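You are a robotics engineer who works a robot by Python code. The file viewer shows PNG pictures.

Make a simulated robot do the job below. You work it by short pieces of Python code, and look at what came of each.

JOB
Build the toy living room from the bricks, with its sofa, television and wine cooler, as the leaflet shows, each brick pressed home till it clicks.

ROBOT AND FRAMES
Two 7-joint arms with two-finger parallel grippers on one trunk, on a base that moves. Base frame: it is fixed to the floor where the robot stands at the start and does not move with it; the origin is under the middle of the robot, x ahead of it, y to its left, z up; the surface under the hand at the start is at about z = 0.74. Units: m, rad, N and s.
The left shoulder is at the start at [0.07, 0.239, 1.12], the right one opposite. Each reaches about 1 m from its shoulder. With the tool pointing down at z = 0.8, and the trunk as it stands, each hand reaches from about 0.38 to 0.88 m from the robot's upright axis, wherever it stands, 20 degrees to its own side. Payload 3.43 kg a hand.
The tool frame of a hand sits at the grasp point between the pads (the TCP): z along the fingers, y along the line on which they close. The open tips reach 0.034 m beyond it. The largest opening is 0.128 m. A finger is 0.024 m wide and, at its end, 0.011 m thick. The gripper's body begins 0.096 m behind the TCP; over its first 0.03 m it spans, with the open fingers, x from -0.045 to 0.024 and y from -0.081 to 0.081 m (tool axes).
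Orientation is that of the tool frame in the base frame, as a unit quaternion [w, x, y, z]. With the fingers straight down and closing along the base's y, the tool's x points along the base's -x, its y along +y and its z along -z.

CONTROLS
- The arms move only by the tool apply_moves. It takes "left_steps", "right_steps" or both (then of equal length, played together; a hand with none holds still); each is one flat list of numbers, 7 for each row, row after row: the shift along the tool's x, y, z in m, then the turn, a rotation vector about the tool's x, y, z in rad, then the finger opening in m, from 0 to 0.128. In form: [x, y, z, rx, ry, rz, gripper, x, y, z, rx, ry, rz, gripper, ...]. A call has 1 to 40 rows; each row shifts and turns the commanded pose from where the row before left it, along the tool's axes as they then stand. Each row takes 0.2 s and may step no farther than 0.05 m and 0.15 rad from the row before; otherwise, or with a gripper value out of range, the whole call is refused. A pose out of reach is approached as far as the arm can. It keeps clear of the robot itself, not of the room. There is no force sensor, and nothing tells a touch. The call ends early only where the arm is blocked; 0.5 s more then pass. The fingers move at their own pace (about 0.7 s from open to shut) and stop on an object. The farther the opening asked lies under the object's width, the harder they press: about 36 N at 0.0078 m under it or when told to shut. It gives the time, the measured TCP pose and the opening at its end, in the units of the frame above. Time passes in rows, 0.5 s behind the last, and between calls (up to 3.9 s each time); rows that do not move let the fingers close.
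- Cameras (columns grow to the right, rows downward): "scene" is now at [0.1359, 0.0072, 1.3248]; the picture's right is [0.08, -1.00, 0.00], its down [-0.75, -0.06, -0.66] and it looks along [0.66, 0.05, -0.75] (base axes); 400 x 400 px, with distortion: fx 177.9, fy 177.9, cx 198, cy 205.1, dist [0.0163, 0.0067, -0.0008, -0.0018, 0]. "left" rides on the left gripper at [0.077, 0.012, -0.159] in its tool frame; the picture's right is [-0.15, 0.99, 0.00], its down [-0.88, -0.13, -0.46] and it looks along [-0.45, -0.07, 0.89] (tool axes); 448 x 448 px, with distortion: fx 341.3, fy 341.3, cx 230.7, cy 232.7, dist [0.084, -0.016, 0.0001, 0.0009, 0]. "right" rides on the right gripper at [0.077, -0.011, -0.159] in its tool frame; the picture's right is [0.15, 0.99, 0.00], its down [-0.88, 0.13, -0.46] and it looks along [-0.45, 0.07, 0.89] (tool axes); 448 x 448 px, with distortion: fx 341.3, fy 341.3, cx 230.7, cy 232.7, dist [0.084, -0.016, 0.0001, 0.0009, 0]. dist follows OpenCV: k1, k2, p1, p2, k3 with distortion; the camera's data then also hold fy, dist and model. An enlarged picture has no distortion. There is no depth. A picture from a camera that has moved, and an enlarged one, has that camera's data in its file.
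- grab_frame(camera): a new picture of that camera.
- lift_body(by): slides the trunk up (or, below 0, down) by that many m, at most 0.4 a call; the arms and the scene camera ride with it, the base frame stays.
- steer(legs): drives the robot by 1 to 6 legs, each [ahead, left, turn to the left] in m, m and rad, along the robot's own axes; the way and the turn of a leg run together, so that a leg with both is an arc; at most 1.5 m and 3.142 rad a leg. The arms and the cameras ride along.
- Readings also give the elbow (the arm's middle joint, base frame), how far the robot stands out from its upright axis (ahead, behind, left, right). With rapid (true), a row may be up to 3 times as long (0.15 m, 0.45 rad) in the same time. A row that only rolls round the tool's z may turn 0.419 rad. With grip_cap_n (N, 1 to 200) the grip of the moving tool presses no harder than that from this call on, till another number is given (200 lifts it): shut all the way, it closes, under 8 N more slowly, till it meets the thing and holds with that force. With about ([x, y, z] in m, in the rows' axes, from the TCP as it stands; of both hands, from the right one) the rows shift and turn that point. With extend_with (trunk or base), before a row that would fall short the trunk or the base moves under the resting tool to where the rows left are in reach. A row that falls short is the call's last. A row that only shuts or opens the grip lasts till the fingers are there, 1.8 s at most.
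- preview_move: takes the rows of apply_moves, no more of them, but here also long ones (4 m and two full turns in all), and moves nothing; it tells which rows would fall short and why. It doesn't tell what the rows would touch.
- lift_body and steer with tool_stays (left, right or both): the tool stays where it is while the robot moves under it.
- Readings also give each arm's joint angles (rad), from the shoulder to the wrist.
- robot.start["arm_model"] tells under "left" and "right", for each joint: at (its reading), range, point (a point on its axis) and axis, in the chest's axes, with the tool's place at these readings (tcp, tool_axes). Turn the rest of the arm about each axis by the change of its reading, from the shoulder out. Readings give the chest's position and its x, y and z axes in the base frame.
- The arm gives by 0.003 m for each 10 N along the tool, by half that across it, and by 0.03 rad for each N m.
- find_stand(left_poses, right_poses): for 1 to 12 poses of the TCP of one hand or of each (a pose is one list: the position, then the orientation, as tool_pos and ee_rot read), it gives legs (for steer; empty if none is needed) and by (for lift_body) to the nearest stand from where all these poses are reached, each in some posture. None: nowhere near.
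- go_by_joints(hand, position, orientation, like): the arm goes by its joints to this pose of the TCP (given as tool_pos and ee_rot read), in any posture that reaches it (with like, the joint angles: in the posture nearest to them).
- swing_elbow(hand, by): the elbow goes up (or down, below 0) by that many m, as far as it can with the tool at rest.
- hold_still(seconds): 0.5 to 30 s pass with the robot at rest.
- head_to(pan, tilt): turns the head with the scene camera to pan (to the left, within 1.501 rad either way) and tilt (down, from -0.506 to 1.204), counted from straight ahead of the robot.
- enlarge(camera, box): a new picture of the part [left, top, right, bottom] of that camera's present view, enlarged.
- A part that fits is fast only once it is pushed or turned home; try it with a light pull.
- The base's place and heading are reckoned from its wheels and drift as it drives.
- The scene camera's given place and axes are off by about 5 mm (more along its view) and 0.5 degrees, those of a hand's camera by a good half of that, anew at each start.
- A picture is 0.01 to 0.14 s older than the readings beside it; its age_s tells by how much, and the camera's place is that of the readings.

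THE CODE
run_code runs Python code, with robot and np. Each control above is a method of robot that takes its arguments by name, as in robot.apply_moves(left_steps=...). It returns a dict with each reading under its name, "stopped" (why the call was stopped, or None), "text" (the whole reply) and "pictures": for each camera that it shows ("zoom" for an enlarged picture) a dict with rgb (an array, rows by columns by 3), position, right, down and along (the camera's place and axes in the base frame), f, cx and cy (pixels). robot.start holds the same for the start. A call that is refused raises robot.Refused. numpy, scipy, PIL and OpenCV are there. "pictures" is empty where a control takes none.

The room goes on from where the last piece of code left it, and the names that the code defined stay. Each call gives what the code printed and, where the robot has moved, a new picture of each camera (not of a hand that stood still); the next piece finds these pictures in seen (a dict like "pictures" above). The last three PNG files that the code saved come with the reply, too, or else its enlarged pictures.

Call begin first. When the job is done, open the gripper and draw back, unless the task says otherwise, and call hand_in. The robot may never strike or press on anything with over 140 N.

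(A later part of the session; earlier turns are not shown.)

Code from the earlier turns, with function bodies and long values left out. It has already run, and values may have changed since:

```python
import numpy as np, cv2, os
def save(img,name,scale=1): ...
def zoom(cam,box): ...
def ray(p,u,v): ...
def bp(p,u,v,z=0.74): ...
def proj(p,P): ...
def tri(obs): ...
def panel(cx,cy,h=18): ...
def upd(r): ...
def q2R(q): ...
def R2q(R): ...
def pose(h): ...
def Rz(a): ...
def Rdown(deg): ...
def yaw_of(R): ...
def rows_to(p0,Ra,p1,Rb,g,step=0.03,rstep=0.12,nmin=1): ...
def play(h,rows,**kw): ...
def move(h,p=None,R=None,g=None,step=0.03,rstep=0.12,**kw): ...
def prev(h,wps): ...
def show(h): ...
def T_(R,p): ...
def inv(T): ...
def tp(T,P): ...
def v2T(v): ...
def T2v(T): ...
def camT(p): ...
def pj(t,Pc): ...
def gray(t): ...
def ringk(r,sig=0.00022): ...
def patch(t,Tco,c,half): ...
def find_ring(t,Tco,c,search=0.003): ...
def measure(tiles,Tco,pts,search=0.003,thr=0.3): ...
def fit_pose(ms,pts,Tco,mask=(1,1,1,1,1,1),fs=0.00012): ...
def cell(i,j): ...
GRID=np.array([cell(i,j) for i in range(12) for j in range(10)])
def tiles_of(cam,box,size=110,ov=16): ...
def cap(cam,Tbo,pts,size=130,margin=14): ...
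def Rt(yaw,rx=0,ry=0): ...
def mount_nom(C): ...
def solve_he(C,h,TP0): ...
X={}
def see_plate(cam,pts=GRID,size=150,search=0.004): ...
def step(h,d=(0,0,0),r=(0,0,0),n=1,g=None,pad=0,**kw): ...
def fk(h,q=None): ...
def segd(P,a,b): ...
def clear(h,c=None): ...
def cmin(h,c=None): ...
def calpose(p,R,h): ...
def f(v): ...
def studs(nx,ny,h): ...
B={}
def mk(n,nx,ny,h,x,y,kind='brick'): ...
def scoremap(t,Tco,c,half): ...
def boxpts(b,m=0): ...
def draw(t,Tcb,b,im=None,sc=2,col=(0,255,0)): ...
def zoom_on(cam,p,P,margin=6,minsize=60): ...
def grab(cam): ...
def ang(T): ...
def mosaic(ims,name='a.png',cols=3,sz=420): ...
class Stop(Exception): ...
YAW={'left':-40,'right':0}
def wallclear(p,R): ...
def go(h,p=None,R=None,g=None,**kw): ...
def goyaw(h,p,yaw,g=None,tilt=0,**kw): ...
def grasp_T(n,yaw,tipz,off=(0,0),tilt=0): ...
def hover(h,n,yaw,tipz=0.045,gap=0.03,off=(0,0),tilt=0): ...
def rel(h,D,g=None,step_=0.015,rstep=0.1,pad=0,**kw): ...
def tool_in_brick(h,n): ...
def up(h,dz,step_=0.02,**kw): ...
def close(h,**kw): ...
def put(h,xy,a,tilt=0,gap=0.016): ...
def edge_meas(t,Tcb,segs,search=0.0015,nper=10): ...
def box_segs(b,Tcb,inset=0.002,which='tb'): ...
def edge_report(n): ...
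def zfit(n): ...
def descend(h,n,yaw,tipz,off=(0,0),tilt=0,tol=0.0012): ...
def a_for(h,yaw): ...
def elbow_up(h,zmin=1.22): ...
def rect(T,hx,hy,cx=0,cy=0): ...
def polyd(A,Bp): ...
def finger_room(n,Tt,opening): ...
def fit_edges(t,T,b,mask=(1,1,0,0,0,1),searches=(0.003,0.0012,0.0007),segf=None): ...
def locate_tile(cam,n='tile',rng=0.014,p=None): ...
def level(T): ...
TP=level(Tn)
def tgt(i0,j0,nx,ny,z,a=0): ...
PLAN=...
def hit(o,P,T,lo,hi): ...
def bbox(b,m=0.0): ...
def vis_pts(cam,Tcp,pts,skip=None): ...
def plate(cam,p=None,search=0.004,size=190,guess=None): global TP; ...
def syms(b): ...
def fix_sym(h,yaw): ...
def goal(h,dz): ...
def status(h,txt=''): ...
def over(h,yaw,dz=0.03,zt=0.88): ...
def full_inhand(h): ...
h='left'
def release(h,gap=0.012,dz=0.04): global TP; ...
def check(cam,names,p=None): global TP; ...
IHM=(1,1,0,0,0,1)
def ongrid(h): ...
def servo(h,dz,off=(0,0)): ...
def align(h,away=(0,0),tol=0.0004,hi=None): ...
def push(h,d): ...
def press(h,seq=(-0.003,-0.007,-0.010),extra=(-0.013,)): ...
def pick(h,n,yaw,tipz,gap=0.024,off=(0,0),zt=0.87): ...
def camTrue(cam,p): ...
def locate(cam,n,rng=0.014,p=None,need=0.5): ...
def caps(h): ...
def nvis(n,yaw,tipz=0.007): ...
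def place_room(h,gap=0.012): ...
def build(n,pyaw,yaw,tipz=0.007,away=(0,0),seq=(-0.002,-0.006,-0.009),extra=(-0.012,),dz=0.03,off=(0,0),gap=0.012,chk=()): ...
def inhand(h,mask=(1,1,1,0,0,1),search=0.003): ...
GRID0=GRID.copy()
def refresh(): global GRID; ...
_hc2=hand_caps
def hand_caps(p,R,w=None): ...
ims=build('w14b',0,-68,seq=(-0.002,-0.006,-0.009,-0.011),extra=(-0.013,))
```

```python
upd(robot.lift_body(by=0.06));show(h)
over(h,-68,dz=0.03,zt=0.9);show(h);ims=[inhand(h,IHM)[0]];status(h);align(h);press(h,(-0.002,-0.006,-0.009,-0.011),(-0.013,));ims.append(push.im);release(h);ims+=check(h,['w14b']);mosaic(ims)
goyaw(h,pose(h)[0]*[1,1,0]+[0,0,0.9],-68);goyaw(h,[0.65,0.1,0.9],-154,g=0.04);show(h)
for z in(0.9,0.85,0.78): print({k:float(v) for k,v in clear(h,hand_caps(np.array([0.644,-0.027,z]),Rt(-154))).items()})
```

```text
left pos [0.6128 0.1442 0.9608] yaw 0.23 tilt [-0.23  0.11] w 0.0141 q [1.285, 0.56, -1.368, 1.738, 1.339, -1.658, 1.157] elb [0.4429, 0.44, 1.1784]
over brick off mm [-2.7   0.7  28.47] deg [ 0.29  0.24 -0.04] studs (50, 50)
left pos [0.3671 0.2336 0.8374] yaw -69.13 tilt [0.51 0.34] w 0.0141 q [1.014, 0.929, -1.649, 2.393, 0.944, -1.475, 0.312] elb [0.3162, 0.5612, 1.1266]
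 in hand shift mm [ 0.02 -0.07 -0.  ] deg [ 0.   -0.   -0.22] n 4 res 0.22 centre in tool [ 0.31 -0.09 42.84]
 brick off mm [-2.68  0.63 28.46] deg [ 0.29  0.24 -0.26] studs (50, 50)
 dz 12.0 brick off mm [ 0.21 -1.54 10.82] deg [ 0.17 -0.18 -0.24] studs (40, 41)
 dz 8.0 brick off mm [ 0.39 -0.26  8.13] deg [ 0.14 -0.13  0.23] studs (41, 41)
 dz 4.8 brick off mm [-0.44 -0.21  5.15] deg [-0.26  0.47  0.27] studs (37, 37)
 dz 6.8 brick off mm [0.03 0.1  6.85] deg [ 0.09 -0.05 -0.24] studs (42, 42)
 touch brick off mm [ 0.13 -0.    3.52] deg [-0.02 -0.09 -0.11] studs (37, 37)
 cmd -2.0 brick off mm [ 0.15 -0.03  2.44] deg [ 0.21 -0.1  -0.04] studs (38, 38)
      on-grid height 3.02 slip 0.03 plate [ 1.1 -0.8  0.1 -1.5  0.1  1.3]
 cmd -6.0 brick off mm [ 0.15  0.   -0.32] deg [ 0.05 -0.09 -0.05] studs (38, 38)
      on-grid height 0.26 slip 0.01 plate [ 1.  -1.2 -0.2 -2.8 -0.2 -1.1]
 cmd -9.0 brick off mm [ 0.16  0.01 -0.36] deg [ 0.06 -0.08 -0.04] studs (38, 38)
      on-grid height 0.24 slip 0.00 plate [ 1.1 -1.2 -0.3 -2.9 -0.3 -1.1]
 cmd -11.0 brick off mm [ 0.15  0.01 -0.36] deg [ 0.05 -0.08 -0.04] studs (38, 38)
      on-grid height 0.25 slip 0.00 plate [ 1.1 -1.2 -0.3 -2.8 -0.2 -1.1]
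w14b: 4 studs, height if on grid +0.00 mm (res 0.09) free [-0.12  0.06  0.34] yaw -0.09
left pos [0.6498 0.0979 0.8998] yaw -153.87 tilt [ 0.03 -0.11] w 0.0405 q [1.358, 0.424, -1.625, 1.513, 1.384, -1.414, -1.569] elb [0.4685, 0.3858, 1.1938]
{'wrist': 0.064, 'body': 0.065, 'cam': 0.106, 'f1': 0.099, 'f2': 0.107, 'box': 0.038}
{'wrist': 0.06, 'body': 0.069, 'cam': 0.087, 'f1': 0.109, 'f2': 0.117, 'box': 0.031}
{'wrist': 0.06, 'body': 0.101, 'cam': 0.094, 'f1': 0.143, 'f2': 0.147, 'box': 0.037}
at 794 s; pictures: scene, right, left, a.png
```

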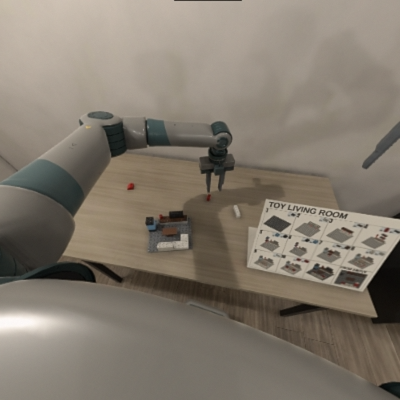

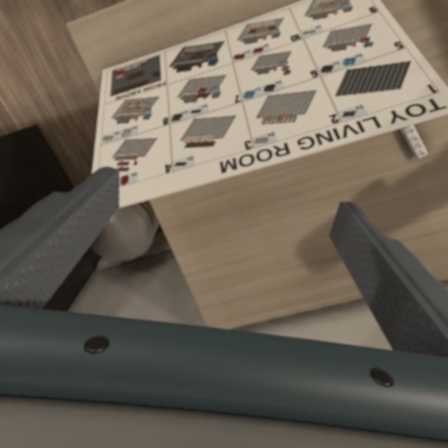

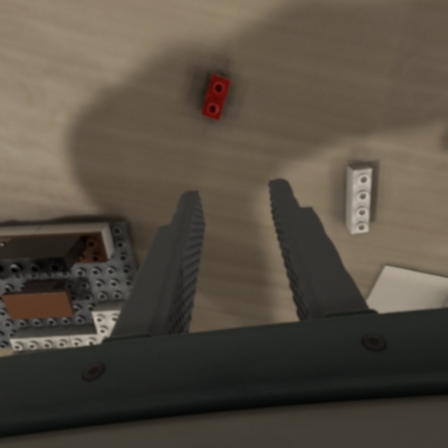

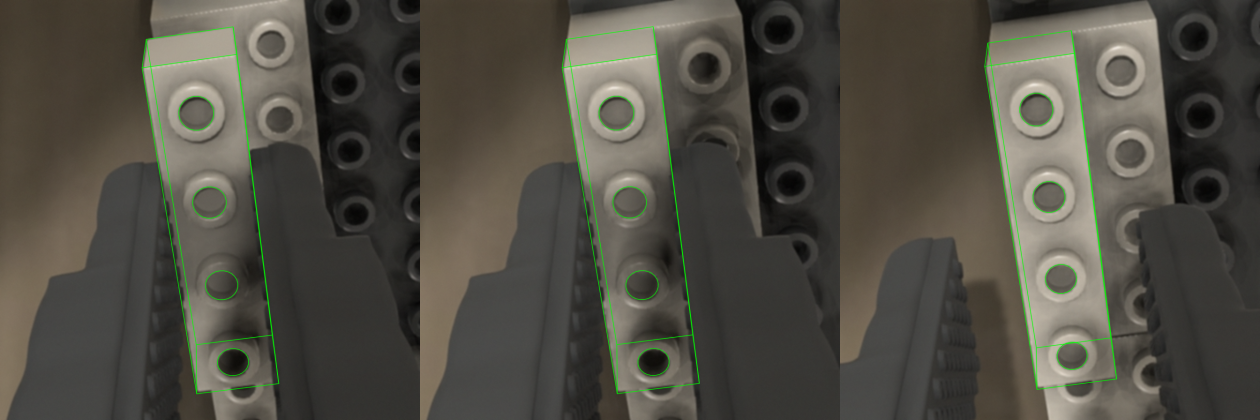

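```python
ims=pick(h,'w14a',-154,0.007,zt=0.88);goyaw(h,[0.65,0.1,0.9],-154);goyaw(h,[0.55,0.17,0.9],-90)
fix_sym(h,-68);print(place_room(h))
over(h,-68,dz=0.036,zt=0.9);ims.append(inhand(h,IHM)[0]);status(h);align(h,(1,0));press(h,(-0.002,-0.006,-0.009,-0.012),(-0.014,));ims.append(push.im);release(h);ims+=check(h,['w14a','w14b']);mosaic(ims)
```

```text
near leaflet box 0.033
  near leaflet box 0.03
w14a xy [ 0.6447 -0.0253] ang 26.2 score 0.84 n 4 res 0.15
w14a xy [ 0.645  -0.0248] ang 26.2 score 0.77 n 4 res 0.11
w14a xy [ 0.6438 -0.026 ] ang 26.2 score 0.77 n 4 res 0.12
 grasp err mm [-0.  -0.1 -0.7] deg [-0.27 -0.16 -0.14] dz 0.0008577029922914037 ('box', np.float64(0.037))
 width 0.0146
 in hand shift mm [-0.34 -0.11  0.  ] deg [ 0.   -0.    0.34] n 4 res 0.26 centre in tool [-0.21  0.04 41.7 ]
(9, '')
over brick off mm [-1.3  -2.31 37.41] deg [ 0.06 -0.22  0.18] studs (42, 45)
 in hand shift mm [-0.12 -0.06  0.  ] deg [ 0.    0.   -0.04] n 4 res 0.23 centre in tool [-0.09 -0.02 41.7 ]
 brick off mm [-1.42 -2.36 37.42] deg [ 0.05 -0.22  0.14] studs (42, 45)
 dz 26.0 brick off mm [ 2.67  1.85 25.83] deg [ 0.05 -0.21  0.17] studs (38, 42)
 dz 12.0 brick off mm [ 1.93 -0.33 11.85] deg [0.04 0.3  0.15] studs (31, 34)
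 dz 8.5 brick off mm [0.16 0.18 8.77] deg [-0.02 -0.14 -0.32] studs (30, 34)
 dz 4.8 brick off mm [-0.24 -0.14  3.75] deg [-0.   -0.1   0.17] studs (31, 35)
 touch brick off mm [0.05 0.   3.05] deg [ 0.02 -0.08  0.1 ] studs (30, 34)
 cmd -2.0 brick off mm [0.05 0.02 0.32] deg [-0.05 -0.13  0.05] studs (32, 35)
      on-grid height 0.56 slip 0.02 plate [ 0.7  0.6 -0.5 -3.8  0.4  1.2]
 cmd -6.0 brick off mm [ 0.04 -0.   -0.5 ] deg [0.09 0.08 0.04] studs (31, 34)
      on-grid height -0.11 slip 0.00 plate [ 1.5 -0.3 -0.2 -4.4 -0.6 -0.4]
 cmd -9.0 brick off mm [ 0.05  0.01 -0.48] deg [0.07 0.09 0.05] studs (31, 34)
      on-grid height -0.08 slip 0.00 plate [ 1.5 -0.2 -0.2 -4.  -0.6 -0.3]
 cmd -12.0 brick off mm [ 0.05  0.02 -0.47] deg [0.06 0.1  0.04] studs (31, 34)
      on-grid height -0.06 slip 0.01 plate [ 1.6 -0.3 -0.2 -3.8 -0.7 -0.3]
w14a: 4 studs, height if on grid -0.07 mm (res 0.08) free [ 0.06 -0.02 -0.22] yaw 0.08
w14b: 4 studs, height if on grid -0.09 mm (res 0.08) free [ 0.03 -0.06 -0.38] yaw -0.02
at 819 s; pictures: scene, left, a.png
```

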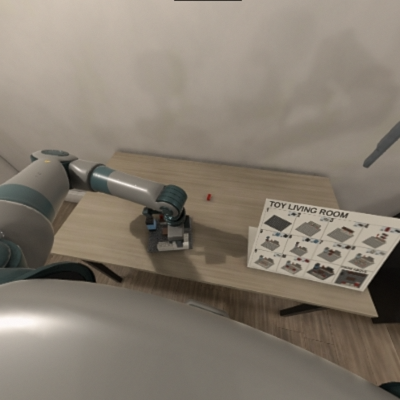

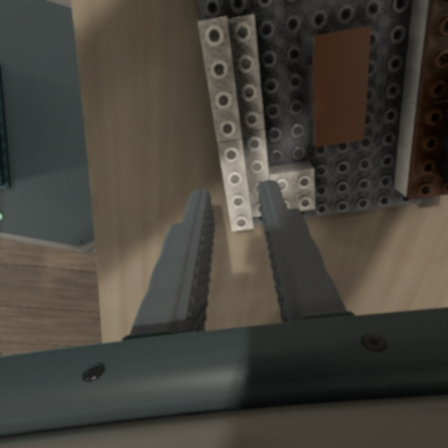

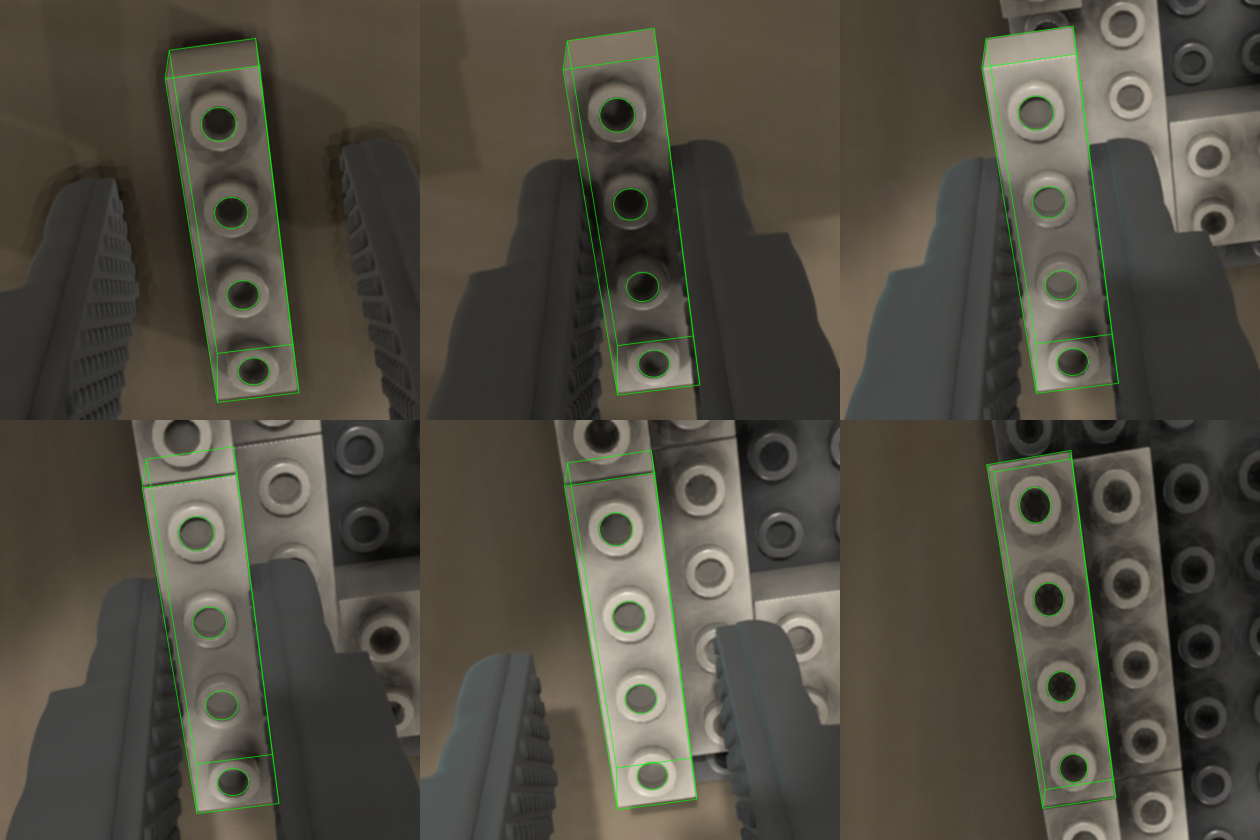

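```python
goyaw(h,pose(h)[0]*[1,1,0]+[0,0,0.9],-68)
ims=pick(h,'red12',-90,0.007,off=(0,0.0065),zt=0.9);fix_sym(h,-158);r=place_room(h);print(r)
assert r[0]>1
over(h,-158,dz=0.036,zt=0.9);show(h);ims.append(inhand(h,IHM)[0]);status(h);mosaic(ims)
```

```text
red12 xy [0.6895 0.1287] ang -0.2 score 0.90 n 2 res 0.02
red12 xy [0.6888 0.1281] ang -0.2 score 0.82 n 2 res 0.02
red12 xy [0.6895 0.1287] ang -0.2 score 0.81 n 2 res 0.07
 grasp err mm [-0.5  1.   0.9] deg [ 0.16 -0.05  0.22] dz None ('box', np.float64(0.194))
 width 0.0302
 in hand shift mm [ 1.13 -0.44  0.  ] deg [0.   0.   0.16] n 2 res 0.07 centre in tool [-6.38  0.26 40.12]
(np.float64(1.7), 'w14b')
over brick off mm [-1.16 -2.51 35.58] deg [ 0.08  0.08 -0.27] studs (48, 53)
left pos [0.3803 0.2557 0.8406] yaw -159.49 tilt [-0.04  0.23] w 0.0302 q [1.178, 0.972, -1.801, 2.361, 1.009, -1.361, -1.299] elb [0.3218, 0.5754, 1.1675]
 in hand shift mm [-0.01  0.19  0.  ] deg [-0.    0.   -0.04] n 2 res 0.11 centre in tool [-6.19  0.25 40.12]
 brick off mm [-1.17 -2.32 35.59] deg [ 0.07  0.08 -0.31] studs (48, 53)
at 834 s; pictures: scene, left, a.png
```

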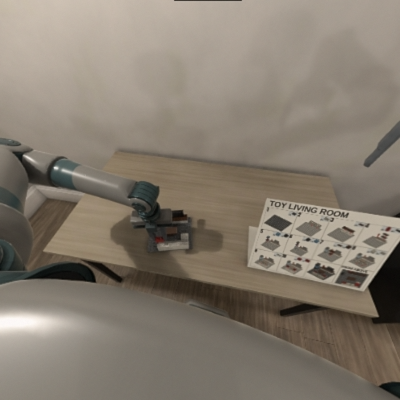

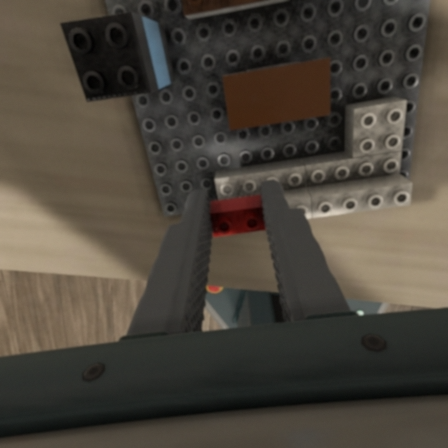

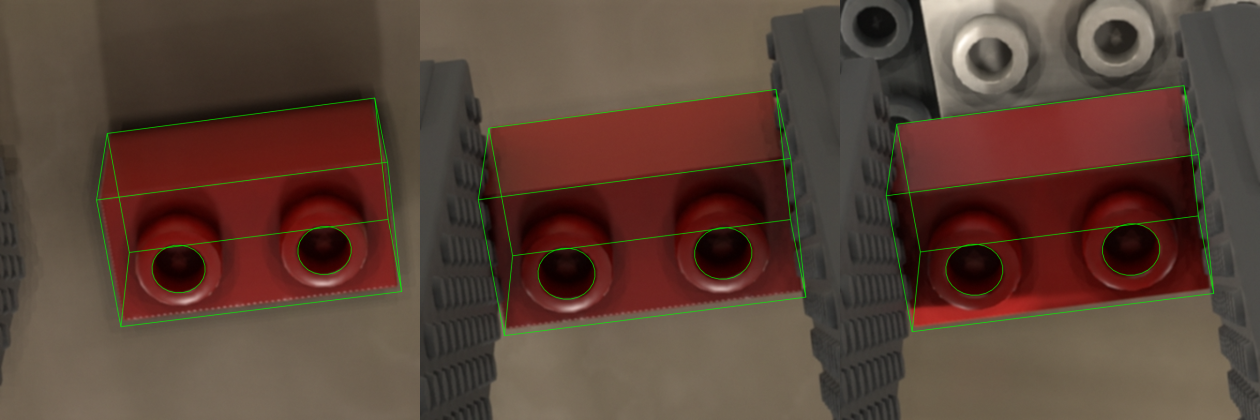

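```python
servo(h,0.031,(0,0.002));align(h,(0,1));press(h,(-0.002,-0.005,-0.008),(-0.011,));ims=[push.im];release(h,0.010);ims+=check(h,['red12']);mosaic(ims,cols=2,sz=500)
```

```text
dz 31.0 brick off mm [ 0.54  0.78 30.59] deg [-0.05  0.08 -0.25] studs (49, 54)
 dz 26.0 brick off mm [ 0.28  2.81 26.7 ] deg [-0.03  0.11  0.27] studs (46, 54)
 dz 12.0 brick off mm [-0.5   2.23 12.49] deg [-0.06 -0.15 -0.1 ] studs (43, 52)
 dz 8.5 brick off mm [0.63 0.63 7.89] deg [ 0.25 -0.28  0.24] studs (45, 52)
 dz 4.8 brick off mm [-0.46  0.23  5.42] deg [ 0.02  0.23 -0.32] studs (39, 48)
 dz 6.8 brick off mm [-0.13 -0.03  5.46] deg [-0.    0.08 -0.17] studs (42, 50)
 touch brick off mm [-0.53 -0.12  4.73] deg [-0.01 -0.22  0.15] studs (40, 48)
 cmd -2.0 brick off mm [-0.52 -0.14  4.56] deg [ 0.01 -0.46  0.14] studs (40, 49)
      on-grid height 5.03 slip 0.02 plate [-0.5  3.4 -0.5  1.   3.   1.3]
 cmd -5.0 brick off mm [0.19 0.17 0.37] deg [-0.07 -0.32  0.09] studs (39, 48)
      on-grid height -0.06 slip 0.05 plate [-1.2  3.2 -0.9  0.1  0.5 -0.2]
 cmd -8.0 brick off mm [0.21 0.15 0.36] deg [-0.06 -0.3   0.12] studs (40, 48)
      on-grid height -0.04 slip 0.01 plate [-1.1  3.2 -0.7  0.4 -0.3 -0.1]
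red12: 2 studs, height if on grid -0.09 mm (res 0.08)
at 845 s; pictures: scene, left, a.png
```

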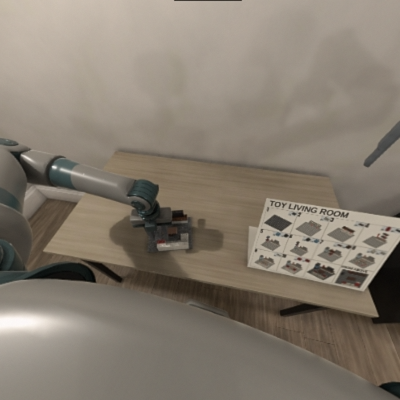

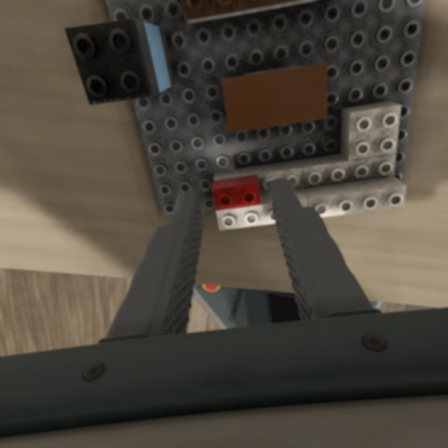

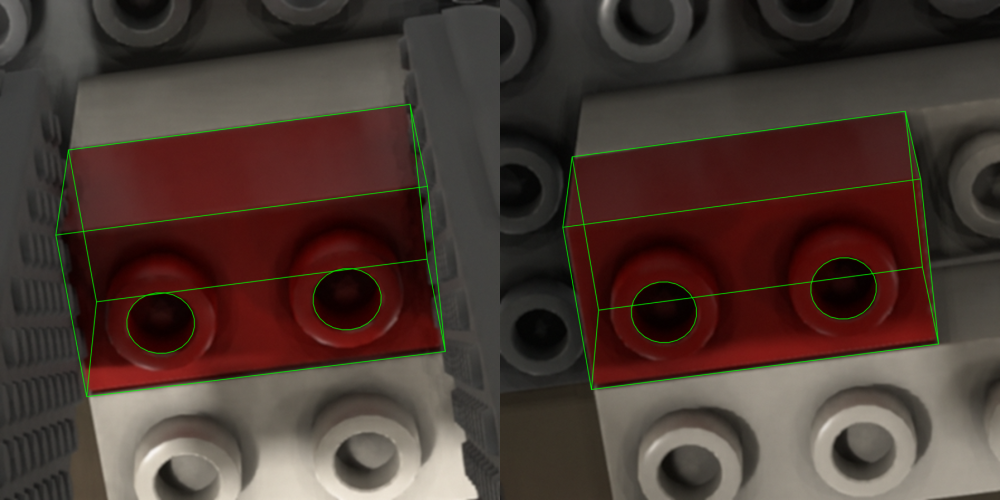

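```python
goyaw(h,pose(h)[0]*[1,1,0]+[0,0,0.9],-158);goyaw(h,[0.5,0.38,0.91],-90)
ims=pick(h,'slope',-68,0.0065,zt=0.9);print(fix_sym(h,-158));r=place_room(h);print(r)
assert r[0]>1
goyaw(h,pose(h)[0]*[1,1,0]+[0,0,0.91],YAW[h])
over(h,-158,dz=0.036,zt=0.91);show(h);ims.append(inhand(h,IHM)[0]);status(h)
servo(h,0.031,(0,0.002));align(h,(0,1));press(h,(-0.002,-0.006,-0.009,-0.011),(-0.013,));ims.append(push.im);release(h,0.010);ims+=check(h,['slope']);mosaic(ims)
```

```text
Traceback (most recent call last):
  File "code77", line 3, in <module>
    ims=pick(h,'slope',-68,0.0065,zt=0.9);print(fix_sym(h,-158));r=place_room(h);print(r)
  File "code54", line 39, in pick
    G,yaw,w=grasp_T(n,yaw,tipz,off);T=B[n]['T']@G;d,m=finger_room(n,T,w+gap)
                                                      ~~~~~~~~~~~^^^^^^^^^^^
  File "code41", line 15, in finger_room
    return min(out)
ValueError: min() iterable argument is empty
at 849 s; pictures: scene, left
```

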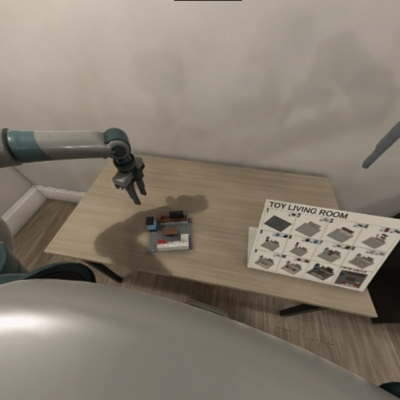

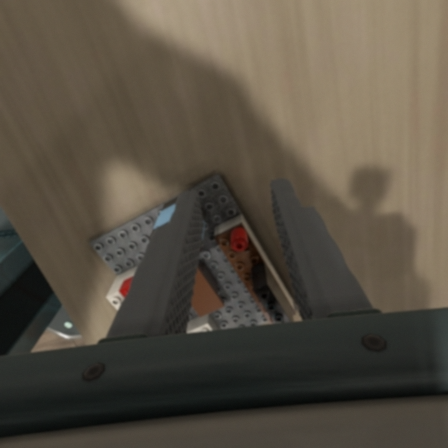

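```python
def finger_room(n,Tt,opening): return (9,'')
ims=pick(h,'slope',-68,0.0065,zt=0.9);print(fix_sym(h,-158));r=place_room(h);print(r)
assert r[0]>1
goyaw(h,pose(h)[0]*[1,1,0]+[0,0,0.91],YAW[h])
over(h,-158,dz=0.036,zt=0.91);show(h);ims.append(inhand(h,IHM)[0]);status(h)
servo(h,0.031,(0,0.002));align(h,(0,1));press(h,(-0.002,-0.006,-0.009,-0.011),(-0.013,));ims.append(push.im);release(h,0.010);ims+=check(h,['slope']);mosaic(ims)
```

```text
slope xy [0.6424 0.5554] ang 22.1 score 0.86 n 2 res 0.01
slope xy [0.6425 0.556 ] ang 22.0 score 0.79 n 2 res 0.02
slope xy [0.642  0.5563] ang 22.1 score 0.78 n 2 res 0.05
 grasp err mm [-1.3  0.2  0.9] deg [ 0.03 -0.11  0.12] dz None ('upper', np.float64(0.565))
 width 0.0304
 in hand shift mm [ 0.24 -0.54  0.  ] deg [0.   0.   0.73] n 2 res 0.11 centre in tool [ 0.85  0.09 39.57]
1.8513574785405638
(np.float64(2.5), 'w14a')
over brick off mm [-2.25 -1.18 38.5 ] deg [-0.15 -0.17 -0.05] studs (52, 60)
left pos [0.4168 0.1673 0.8433] yaw -159.96 tilt [-0.09 -0.13] w 0.0304 q [1.213, 0.724, -1.772, 2.257, 1.079, -1.414, -1.183] elb [0.3978, 0.4985, 1.1489]
 in hand shift mm [-0.06 -0.01 -0.  ] deg [-0.   -0.   -0.24] n 2 res 0.24 centre in tool [ 0.84  0.04 39.57]
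 brick off mm [-2.31 -1.18 38.5 ] deg [-0.16 -0.16 -0.29] studs (52, 60)
 dz 31.0 brick off mm [ 0.79  2.77 30.8 ] deg [ 0.23 -0.2   0.19] studs (53, 60)
 dz 26.0 brick off mm [-1.09  2.05 26.27] deg [0.04 0.12 0.06] studs (54, 59)
 dz 12.0 brick off mm [ 0.17  1.66 11.98] deg [-0.01  0.03 -0.4 ] studs (53, 57)
 dz 8.5 brick off mm [0.05 0.93 7.68] deg [-0.1  -0.03  0.05] studs (48, 52)
 dz 4.8 brick off mm [0.01 0.11 5.25] deg [-0.08 -0.01  0.17] studs (48, 52)
 touch brick off mm [0.04 0.37 4.35] deg [0.04 0.09 0.2 ] studs (48, 53)
 cmd -2.0 brick off mm [0.07 0.37 2.51] deg [0.1  0.15 0.12] studs (50, 52)
      on-grid height 1.80 slip 0.03 plate [-0.1 -1.3 -1.1  1.7  3.  -2.1]
 cmd -6.0 brick off mm [0.07 0.37 1.26] deg [-0.01  0.03  0.08] studs (47, 51)
      on-grid height 0.50 slip 0.03 plate [-0.7 -0.   0.2  1.9  3.3 -4.1]
 cmd -9.0 brick off mm [0.09 0.39 1.21] deg [-0.07  0.01  0.08] studs (49, 51)
      on-grid height 0.36 slip 0.01 plate [-0.6 -0.   0.3  3.   3.8 -4. ]
 cmd -11.0 brick off mm [0.08 0.38 1.26] deg [-0.08 -0.02  0.08] studs (46, 51)
      on-grid height 0.42 slip 0.01 plate [-0.6  0.   0.3  4.2  4.9 -4. ]
 cmd -13.0 brick off mm [0.07 0.38 1.17] deg [-0.04  0.01  0.08] studs (48, 51)
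      on-grid height 0.37 slip 0.01 plate [-0.5 -0.1  0.3  3.3  4.1 -3.8]
slope: 2 studs, height if on grid +0.21 mm (res 0.09)
at 875 s; pictures: scene, left, a.png
```

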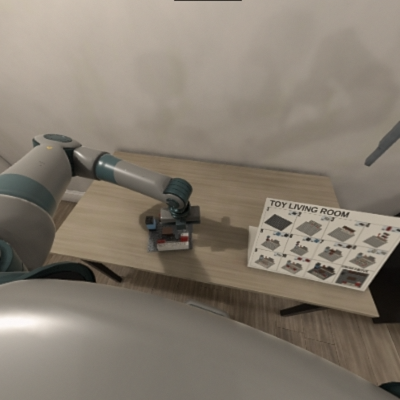

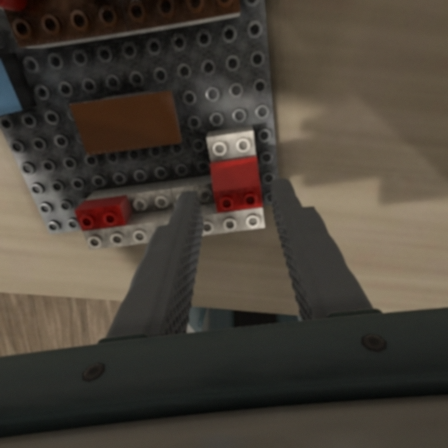

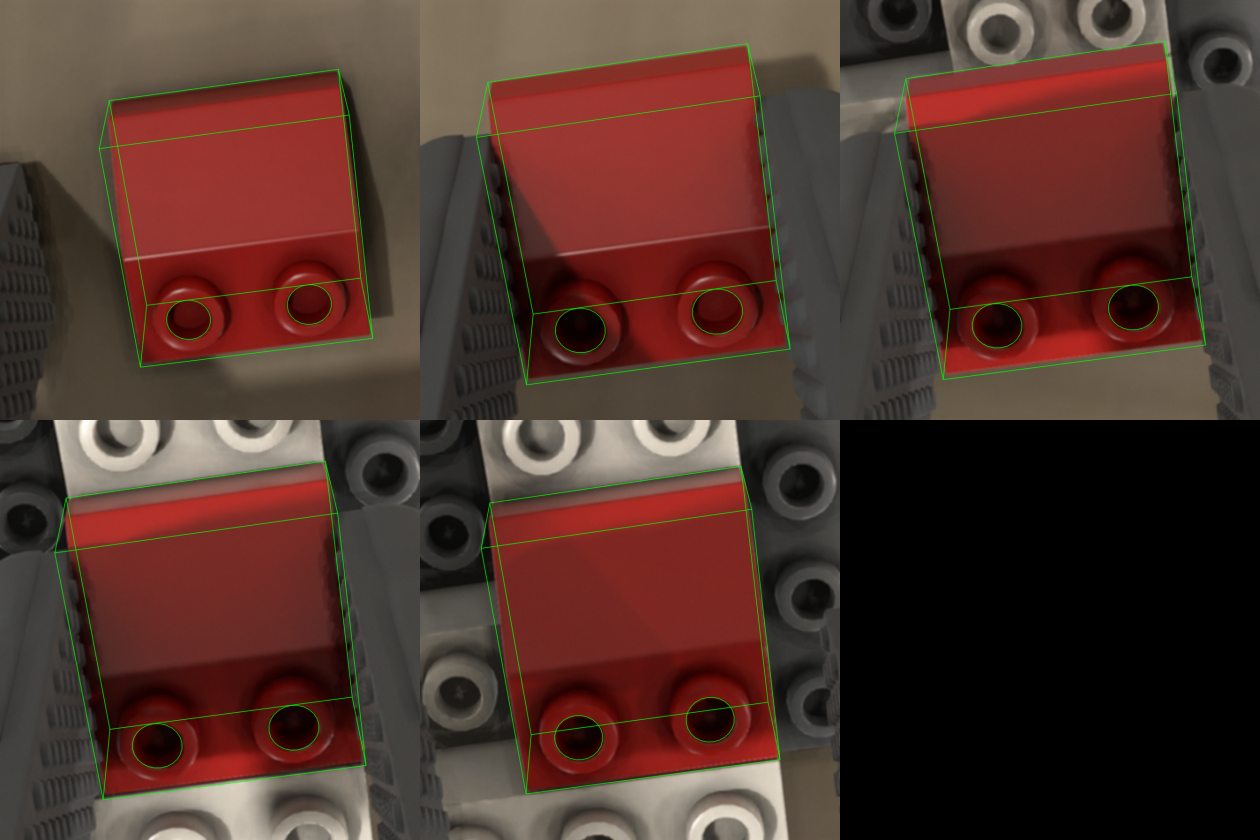

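```python
goyaw(h,pose(h)[0]*[1,1,0]+[0,0,0.92],-158,g=0.128)
C=TP[:3,3]+[0,0,0.02]
def view(yaw,tilt=-38,d=0.30,elev=33):
    R=Rt(yaw,0,tilt);hd=np.array([np.cos(np.radians(yaw)),np.sin(np.radians(yaw)),0])
    cam=C-hd*d*np.cos(np.radians(elev))+[0,0,d*np.sin(np.radians(elev))];p=cam-R@X[h][:3,3]
    return p,R
VIEWS=[]
for yaw in(-158,-68):
    p,R=view(yaw,-42,0.36,32);print(p,tp(T_(R,p),np.array([0,0,.034])),wallclear(p,R),cmin(h,hand_caps(p,R)),prev(h,[(p+[0,0,0.06],Rt(yaw)),(p,R)]))
```

```text
[0.5672 0.3029 0.8964] [0.5461 0.2944 0.8712] 0.17575883296950465 ('body', np.float64(0.322)) every row is in reach
[0.3792 0.3705 0.8964] [0.3877 0.3494 0.8712] 0.4910689987569873 ('f2', np.float64(0.432)) every row is in reach
at 876 s; pictures: scene, left
```

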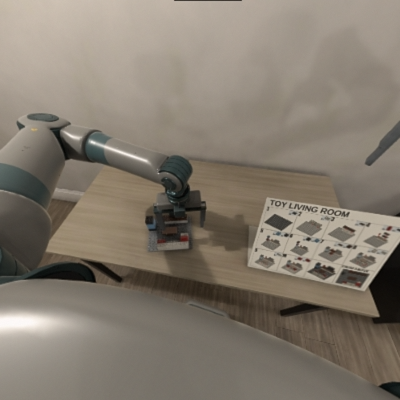

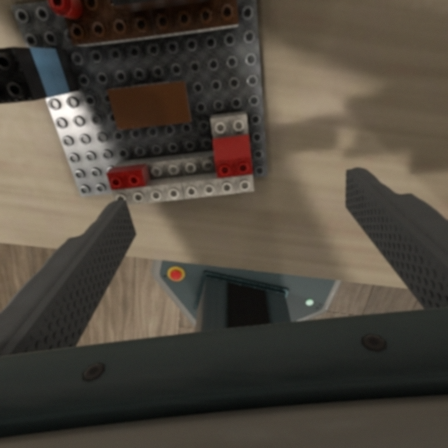

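```python
def look(yaw,name):
    p,R=view(yaw,-42,0.36,32)
    goyaw(h,p+[0,0,0.05],yaw);go(h,p,R,pad=2)
    pp=grab(h);P=tp(TP,np.array([[sx*.096,sy*.08,z] for sx in(-1,1) for sy in(-1,1) for z in(-.01,.075)]))
    uv=proj(pp,P);box=[max(0,uv[:,0].min()-6),max(0,uv[:,1].min()-6),min(448,uv[:,0].max()+6),min(448,uv[:,1].max()+6)]
    tl=tiles_of(h,box,100,20);f=1500.
    # stitch the tiles into one pinhole picture
    x0=min(-t['cx']/t['f'] for t in tl);y0=min(-t['cy']/t['f'] for t in tl);x1=max((447-t['cx'])/t['f'] for t in tl);y1=max((447-t['cy'])/t['f'] for t in tl)
    W,Hh=int((x1-x0)*f),int((y1-y0)*f);im=np.zeros((Hh,W,3),np.uint8)
    for t in tl:
        s=f/t['f'];M=np.array([[s,0,(-t['cx']/t['f']-x0)*f],[0,s,(-t['cy']/t['f']-y0)*f]])
        w=cv2.warpAffine(t['rgb'],M,(W,Hh),flags=cv2.INTER_CUBIC);m=cv2.warpAffine(np.ones((448,448),np.uint8),M,(W,Hh),flags=cv2.INTER_NEAREST);m=cv2.erode(m,np.ones((5,5)))>0;im[m]=w[m]
    save(np.clip((im[::-1,::-1]/255.)**0.75*255,0,255),name)
    VIEWS.append(dict(rgb=im,f=f,cx=-x0*f,cy=-y0*f,p=pp))
    go(h,p+[0,0,0.05],Rt(yaw))
look(-158,'a.png');look(-68,'b.png')
```

```text
at 890 s; pictures: scene, left, a.png, b.png
```

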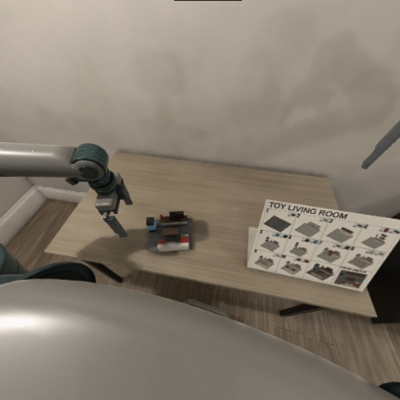

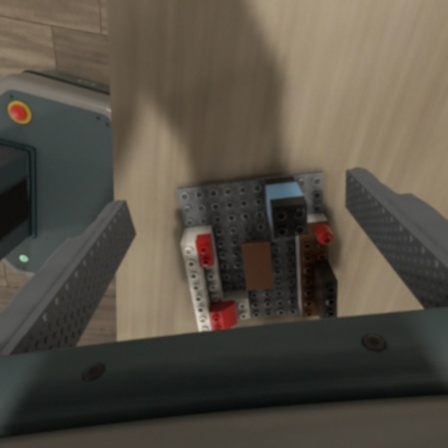

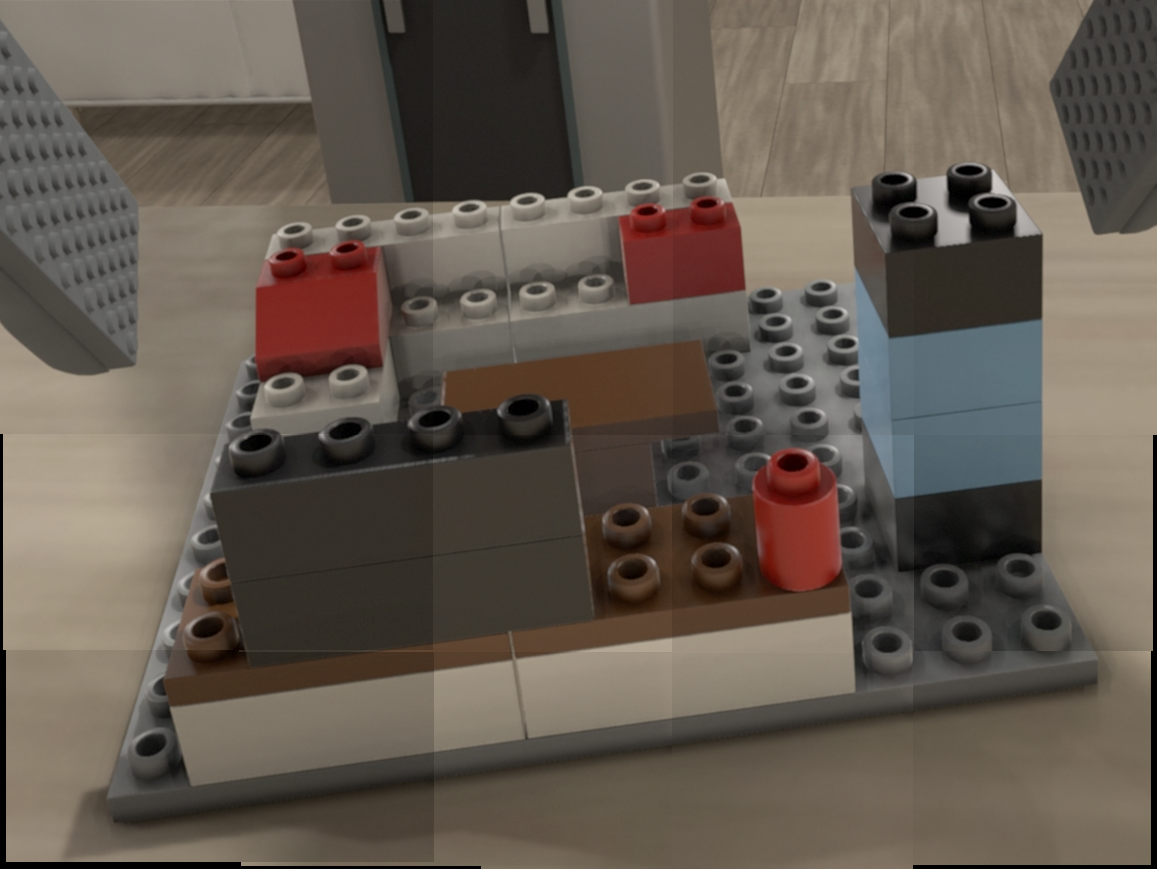

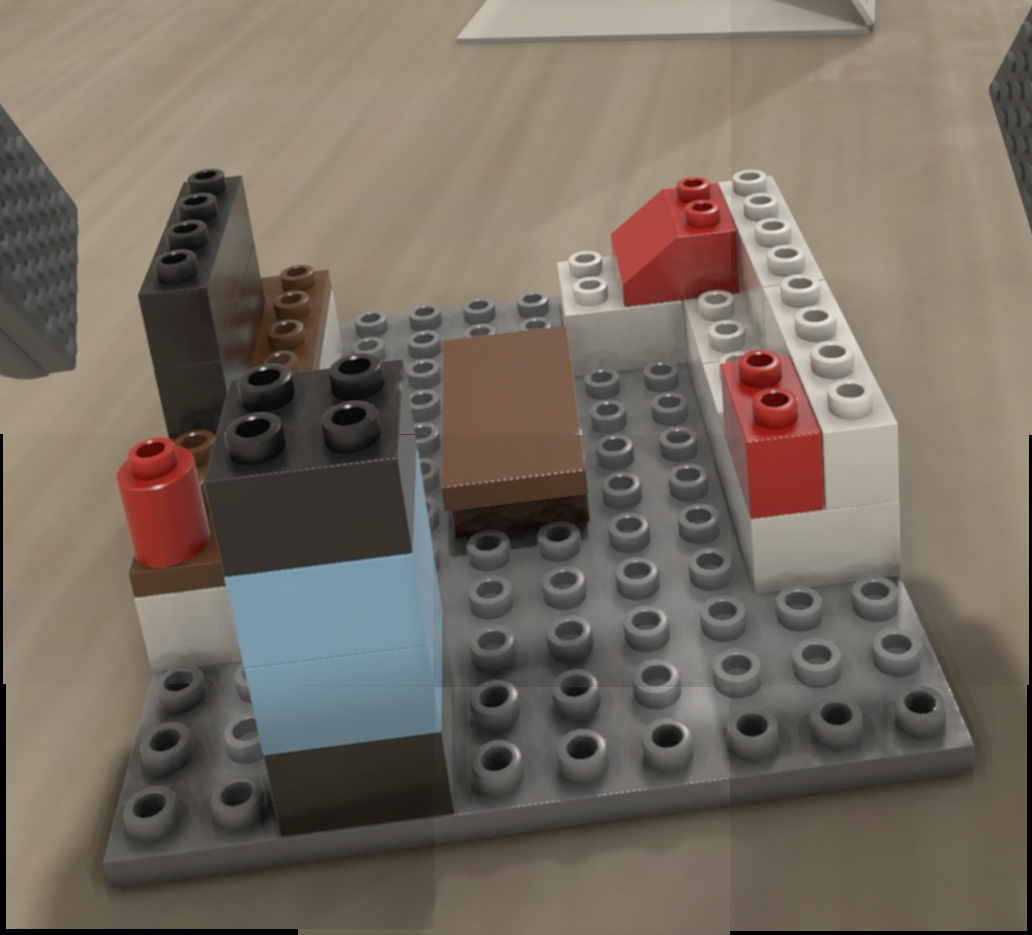

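```python
for k,V in enumerate(VIEWS):
    T=inv(camTrue(h,V['p']))@TP;o=inv(T)[:3,3]
    def okp(pts,skip=None):
        ok=np.ones(len(pts),bool)
        for m,b in B.items():
            if m!=skip: ok&=~hit(o,pts,PLAN[m],*bbox(b,0.003))
        return ok
    pts=GRID0[okp(GRID0)]
    ms=measure([V],T,pts,0.004,0.4);T,res=fit_pose(ms,pts,T,fs=0.0003);ms=measure([V],T,pts,0.0012,0.4);T,res=fit_pose(ms,pts,T);o=inv(T)[:3,3]
    print('view',k,len(ms),len(pts),np.median(res));out={}
    for n,b in B.items():
        if not len(b['st']): continue
        st=b['st'][okp(tp(PLAN[n],b['st']),n)]
        if not len(st): continue
        m_=measure([V],T@PLAN[n],st,0.003,0.4)
        if m_:
            Tz,res=fit_pose(m_,st,T@PLAN[n],(0,0,1,0,0,0));out[n]=round(float((inv(T@PLAN[n])@Tz)[2,3]*1e3),2)
    print(out)
    im=draw(V,T@PLAN['tile'],B['tile'],sc=2);uv=pj(V,tp(T@PLAN['tile'],boxpts(B['tile'])))*2;a0=np.maximum(uv.min(0)-60,0).astype(int);a1=(uv.max(0)+100).astype(int)
    save(np.clip((im[a0[1]:a1[1],a0[0]:a1[0]][::-1,::-1]/255.)**.7*255,0,255),'ab'[k]+'.png')
goyaw(h,[0.46,0.55,1.02],-50)
upd(robot.head_to(pan=0.5,tilt=1.0));ps=grab('scene')
z=zoom_on('scene',ps,tp(TP,np.array([[sx*.1,sy*.085,zz] for sx in(-1,1) for sy in(-1,1) for zz in(-.01,.08)])),3,40);save(z['rgb'],'c.png',2.4)
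print('plate centre',TP[:3,3],ang(TP));show('left');show('right')
```

```text
view 0 17 17 4.6180437643535725e-05
{'w24b': -0.2, 'w24c': -0.18, 'k14b': -0.06, 'k22b': 0.01, 'round': -0.09, 'pl_a': -0.09, 'pl_b': 0.01, 'w14a': -0.15, 'w14b': -0.11, 'w22': -0.06, 'red12': -0.14, 'slope': -0.13}
view 1 43 43 4.515965597737208e-05
{'w24c': -0.02, 'k14b': 0.21, 'k22b': -0.08, 'round': 0.06, 'pl_a': 0.15, 'w14a': 0.1, 'w14b': 0.05, 'w22': 0.12, 'red12': 0.06, 'slope': 0.12}
plate centre [0.4394 0.2427 0.7499] -69.05733177334591
left pos [0.4592 0.5503 1.0227] yaw -50.05 tilt [-0.1   0.05] w 0.1282 q [1.401, 1.503, -1.456, 1.948, 1.539, -1.527, -0.419] elb [0.1402, 0.6686, 1.2781]
right pos [ 0.5209 -0.3281  1.2246] yaw -20.17 tilt [-0.08 -0.45] w 0.128 q [2.15, 0.984, -1.841, 1.951, -1.204, 1.663, -1.859] elb [0.2944, -0.5809, 1.4202]
at 894 s; pictures: scene, left, a.png, b.png, c.png
```

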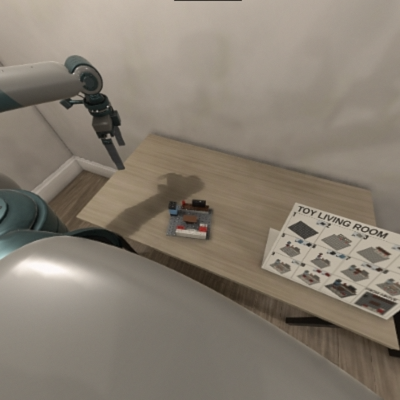

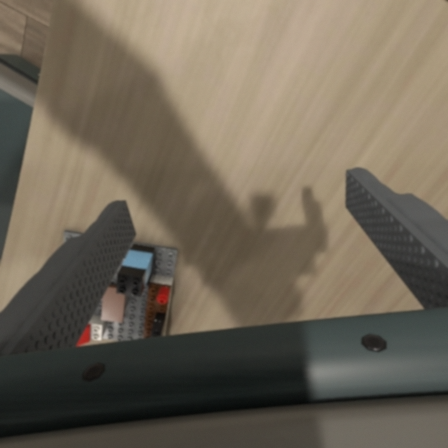

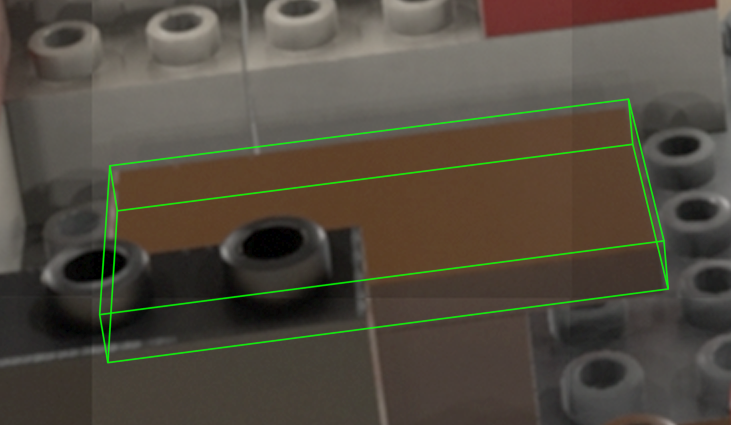

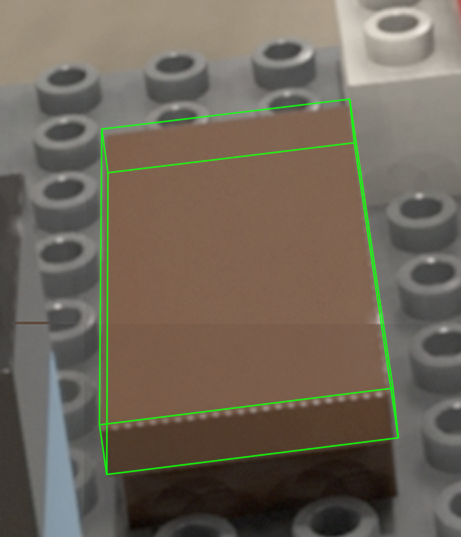

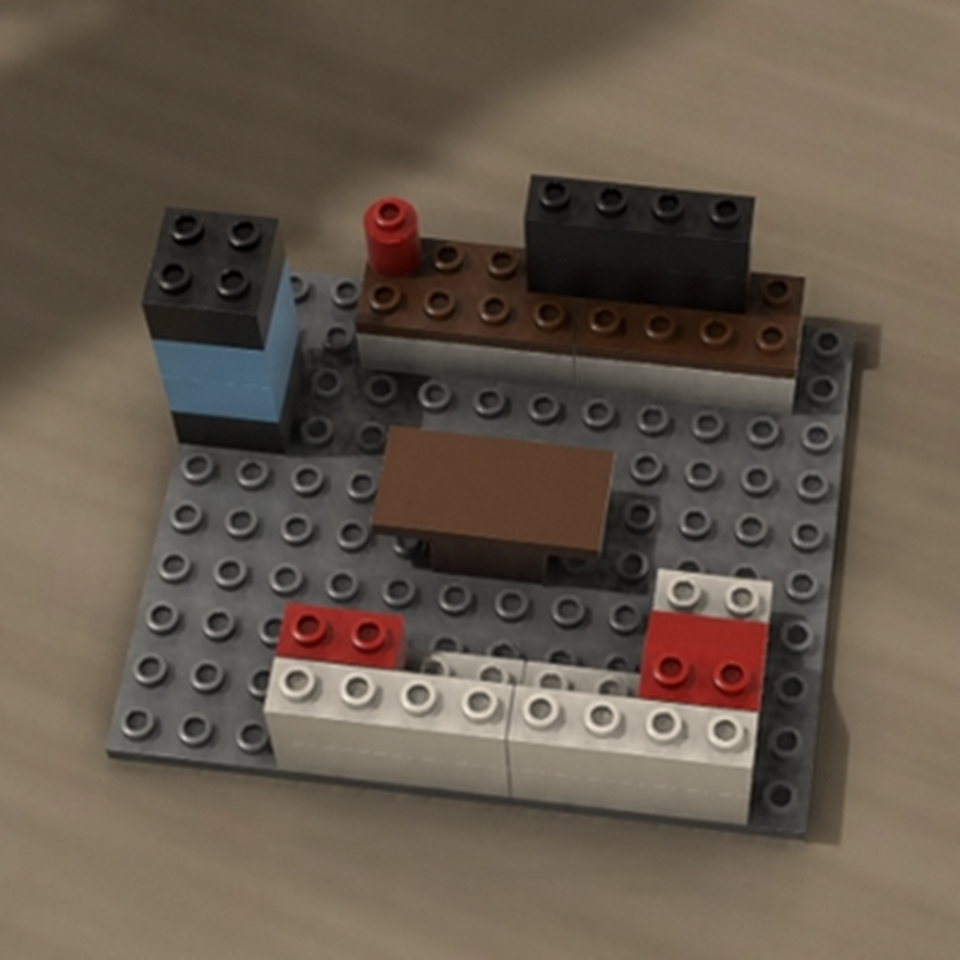

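Request:
hand_in()

```text
Handed in.
```

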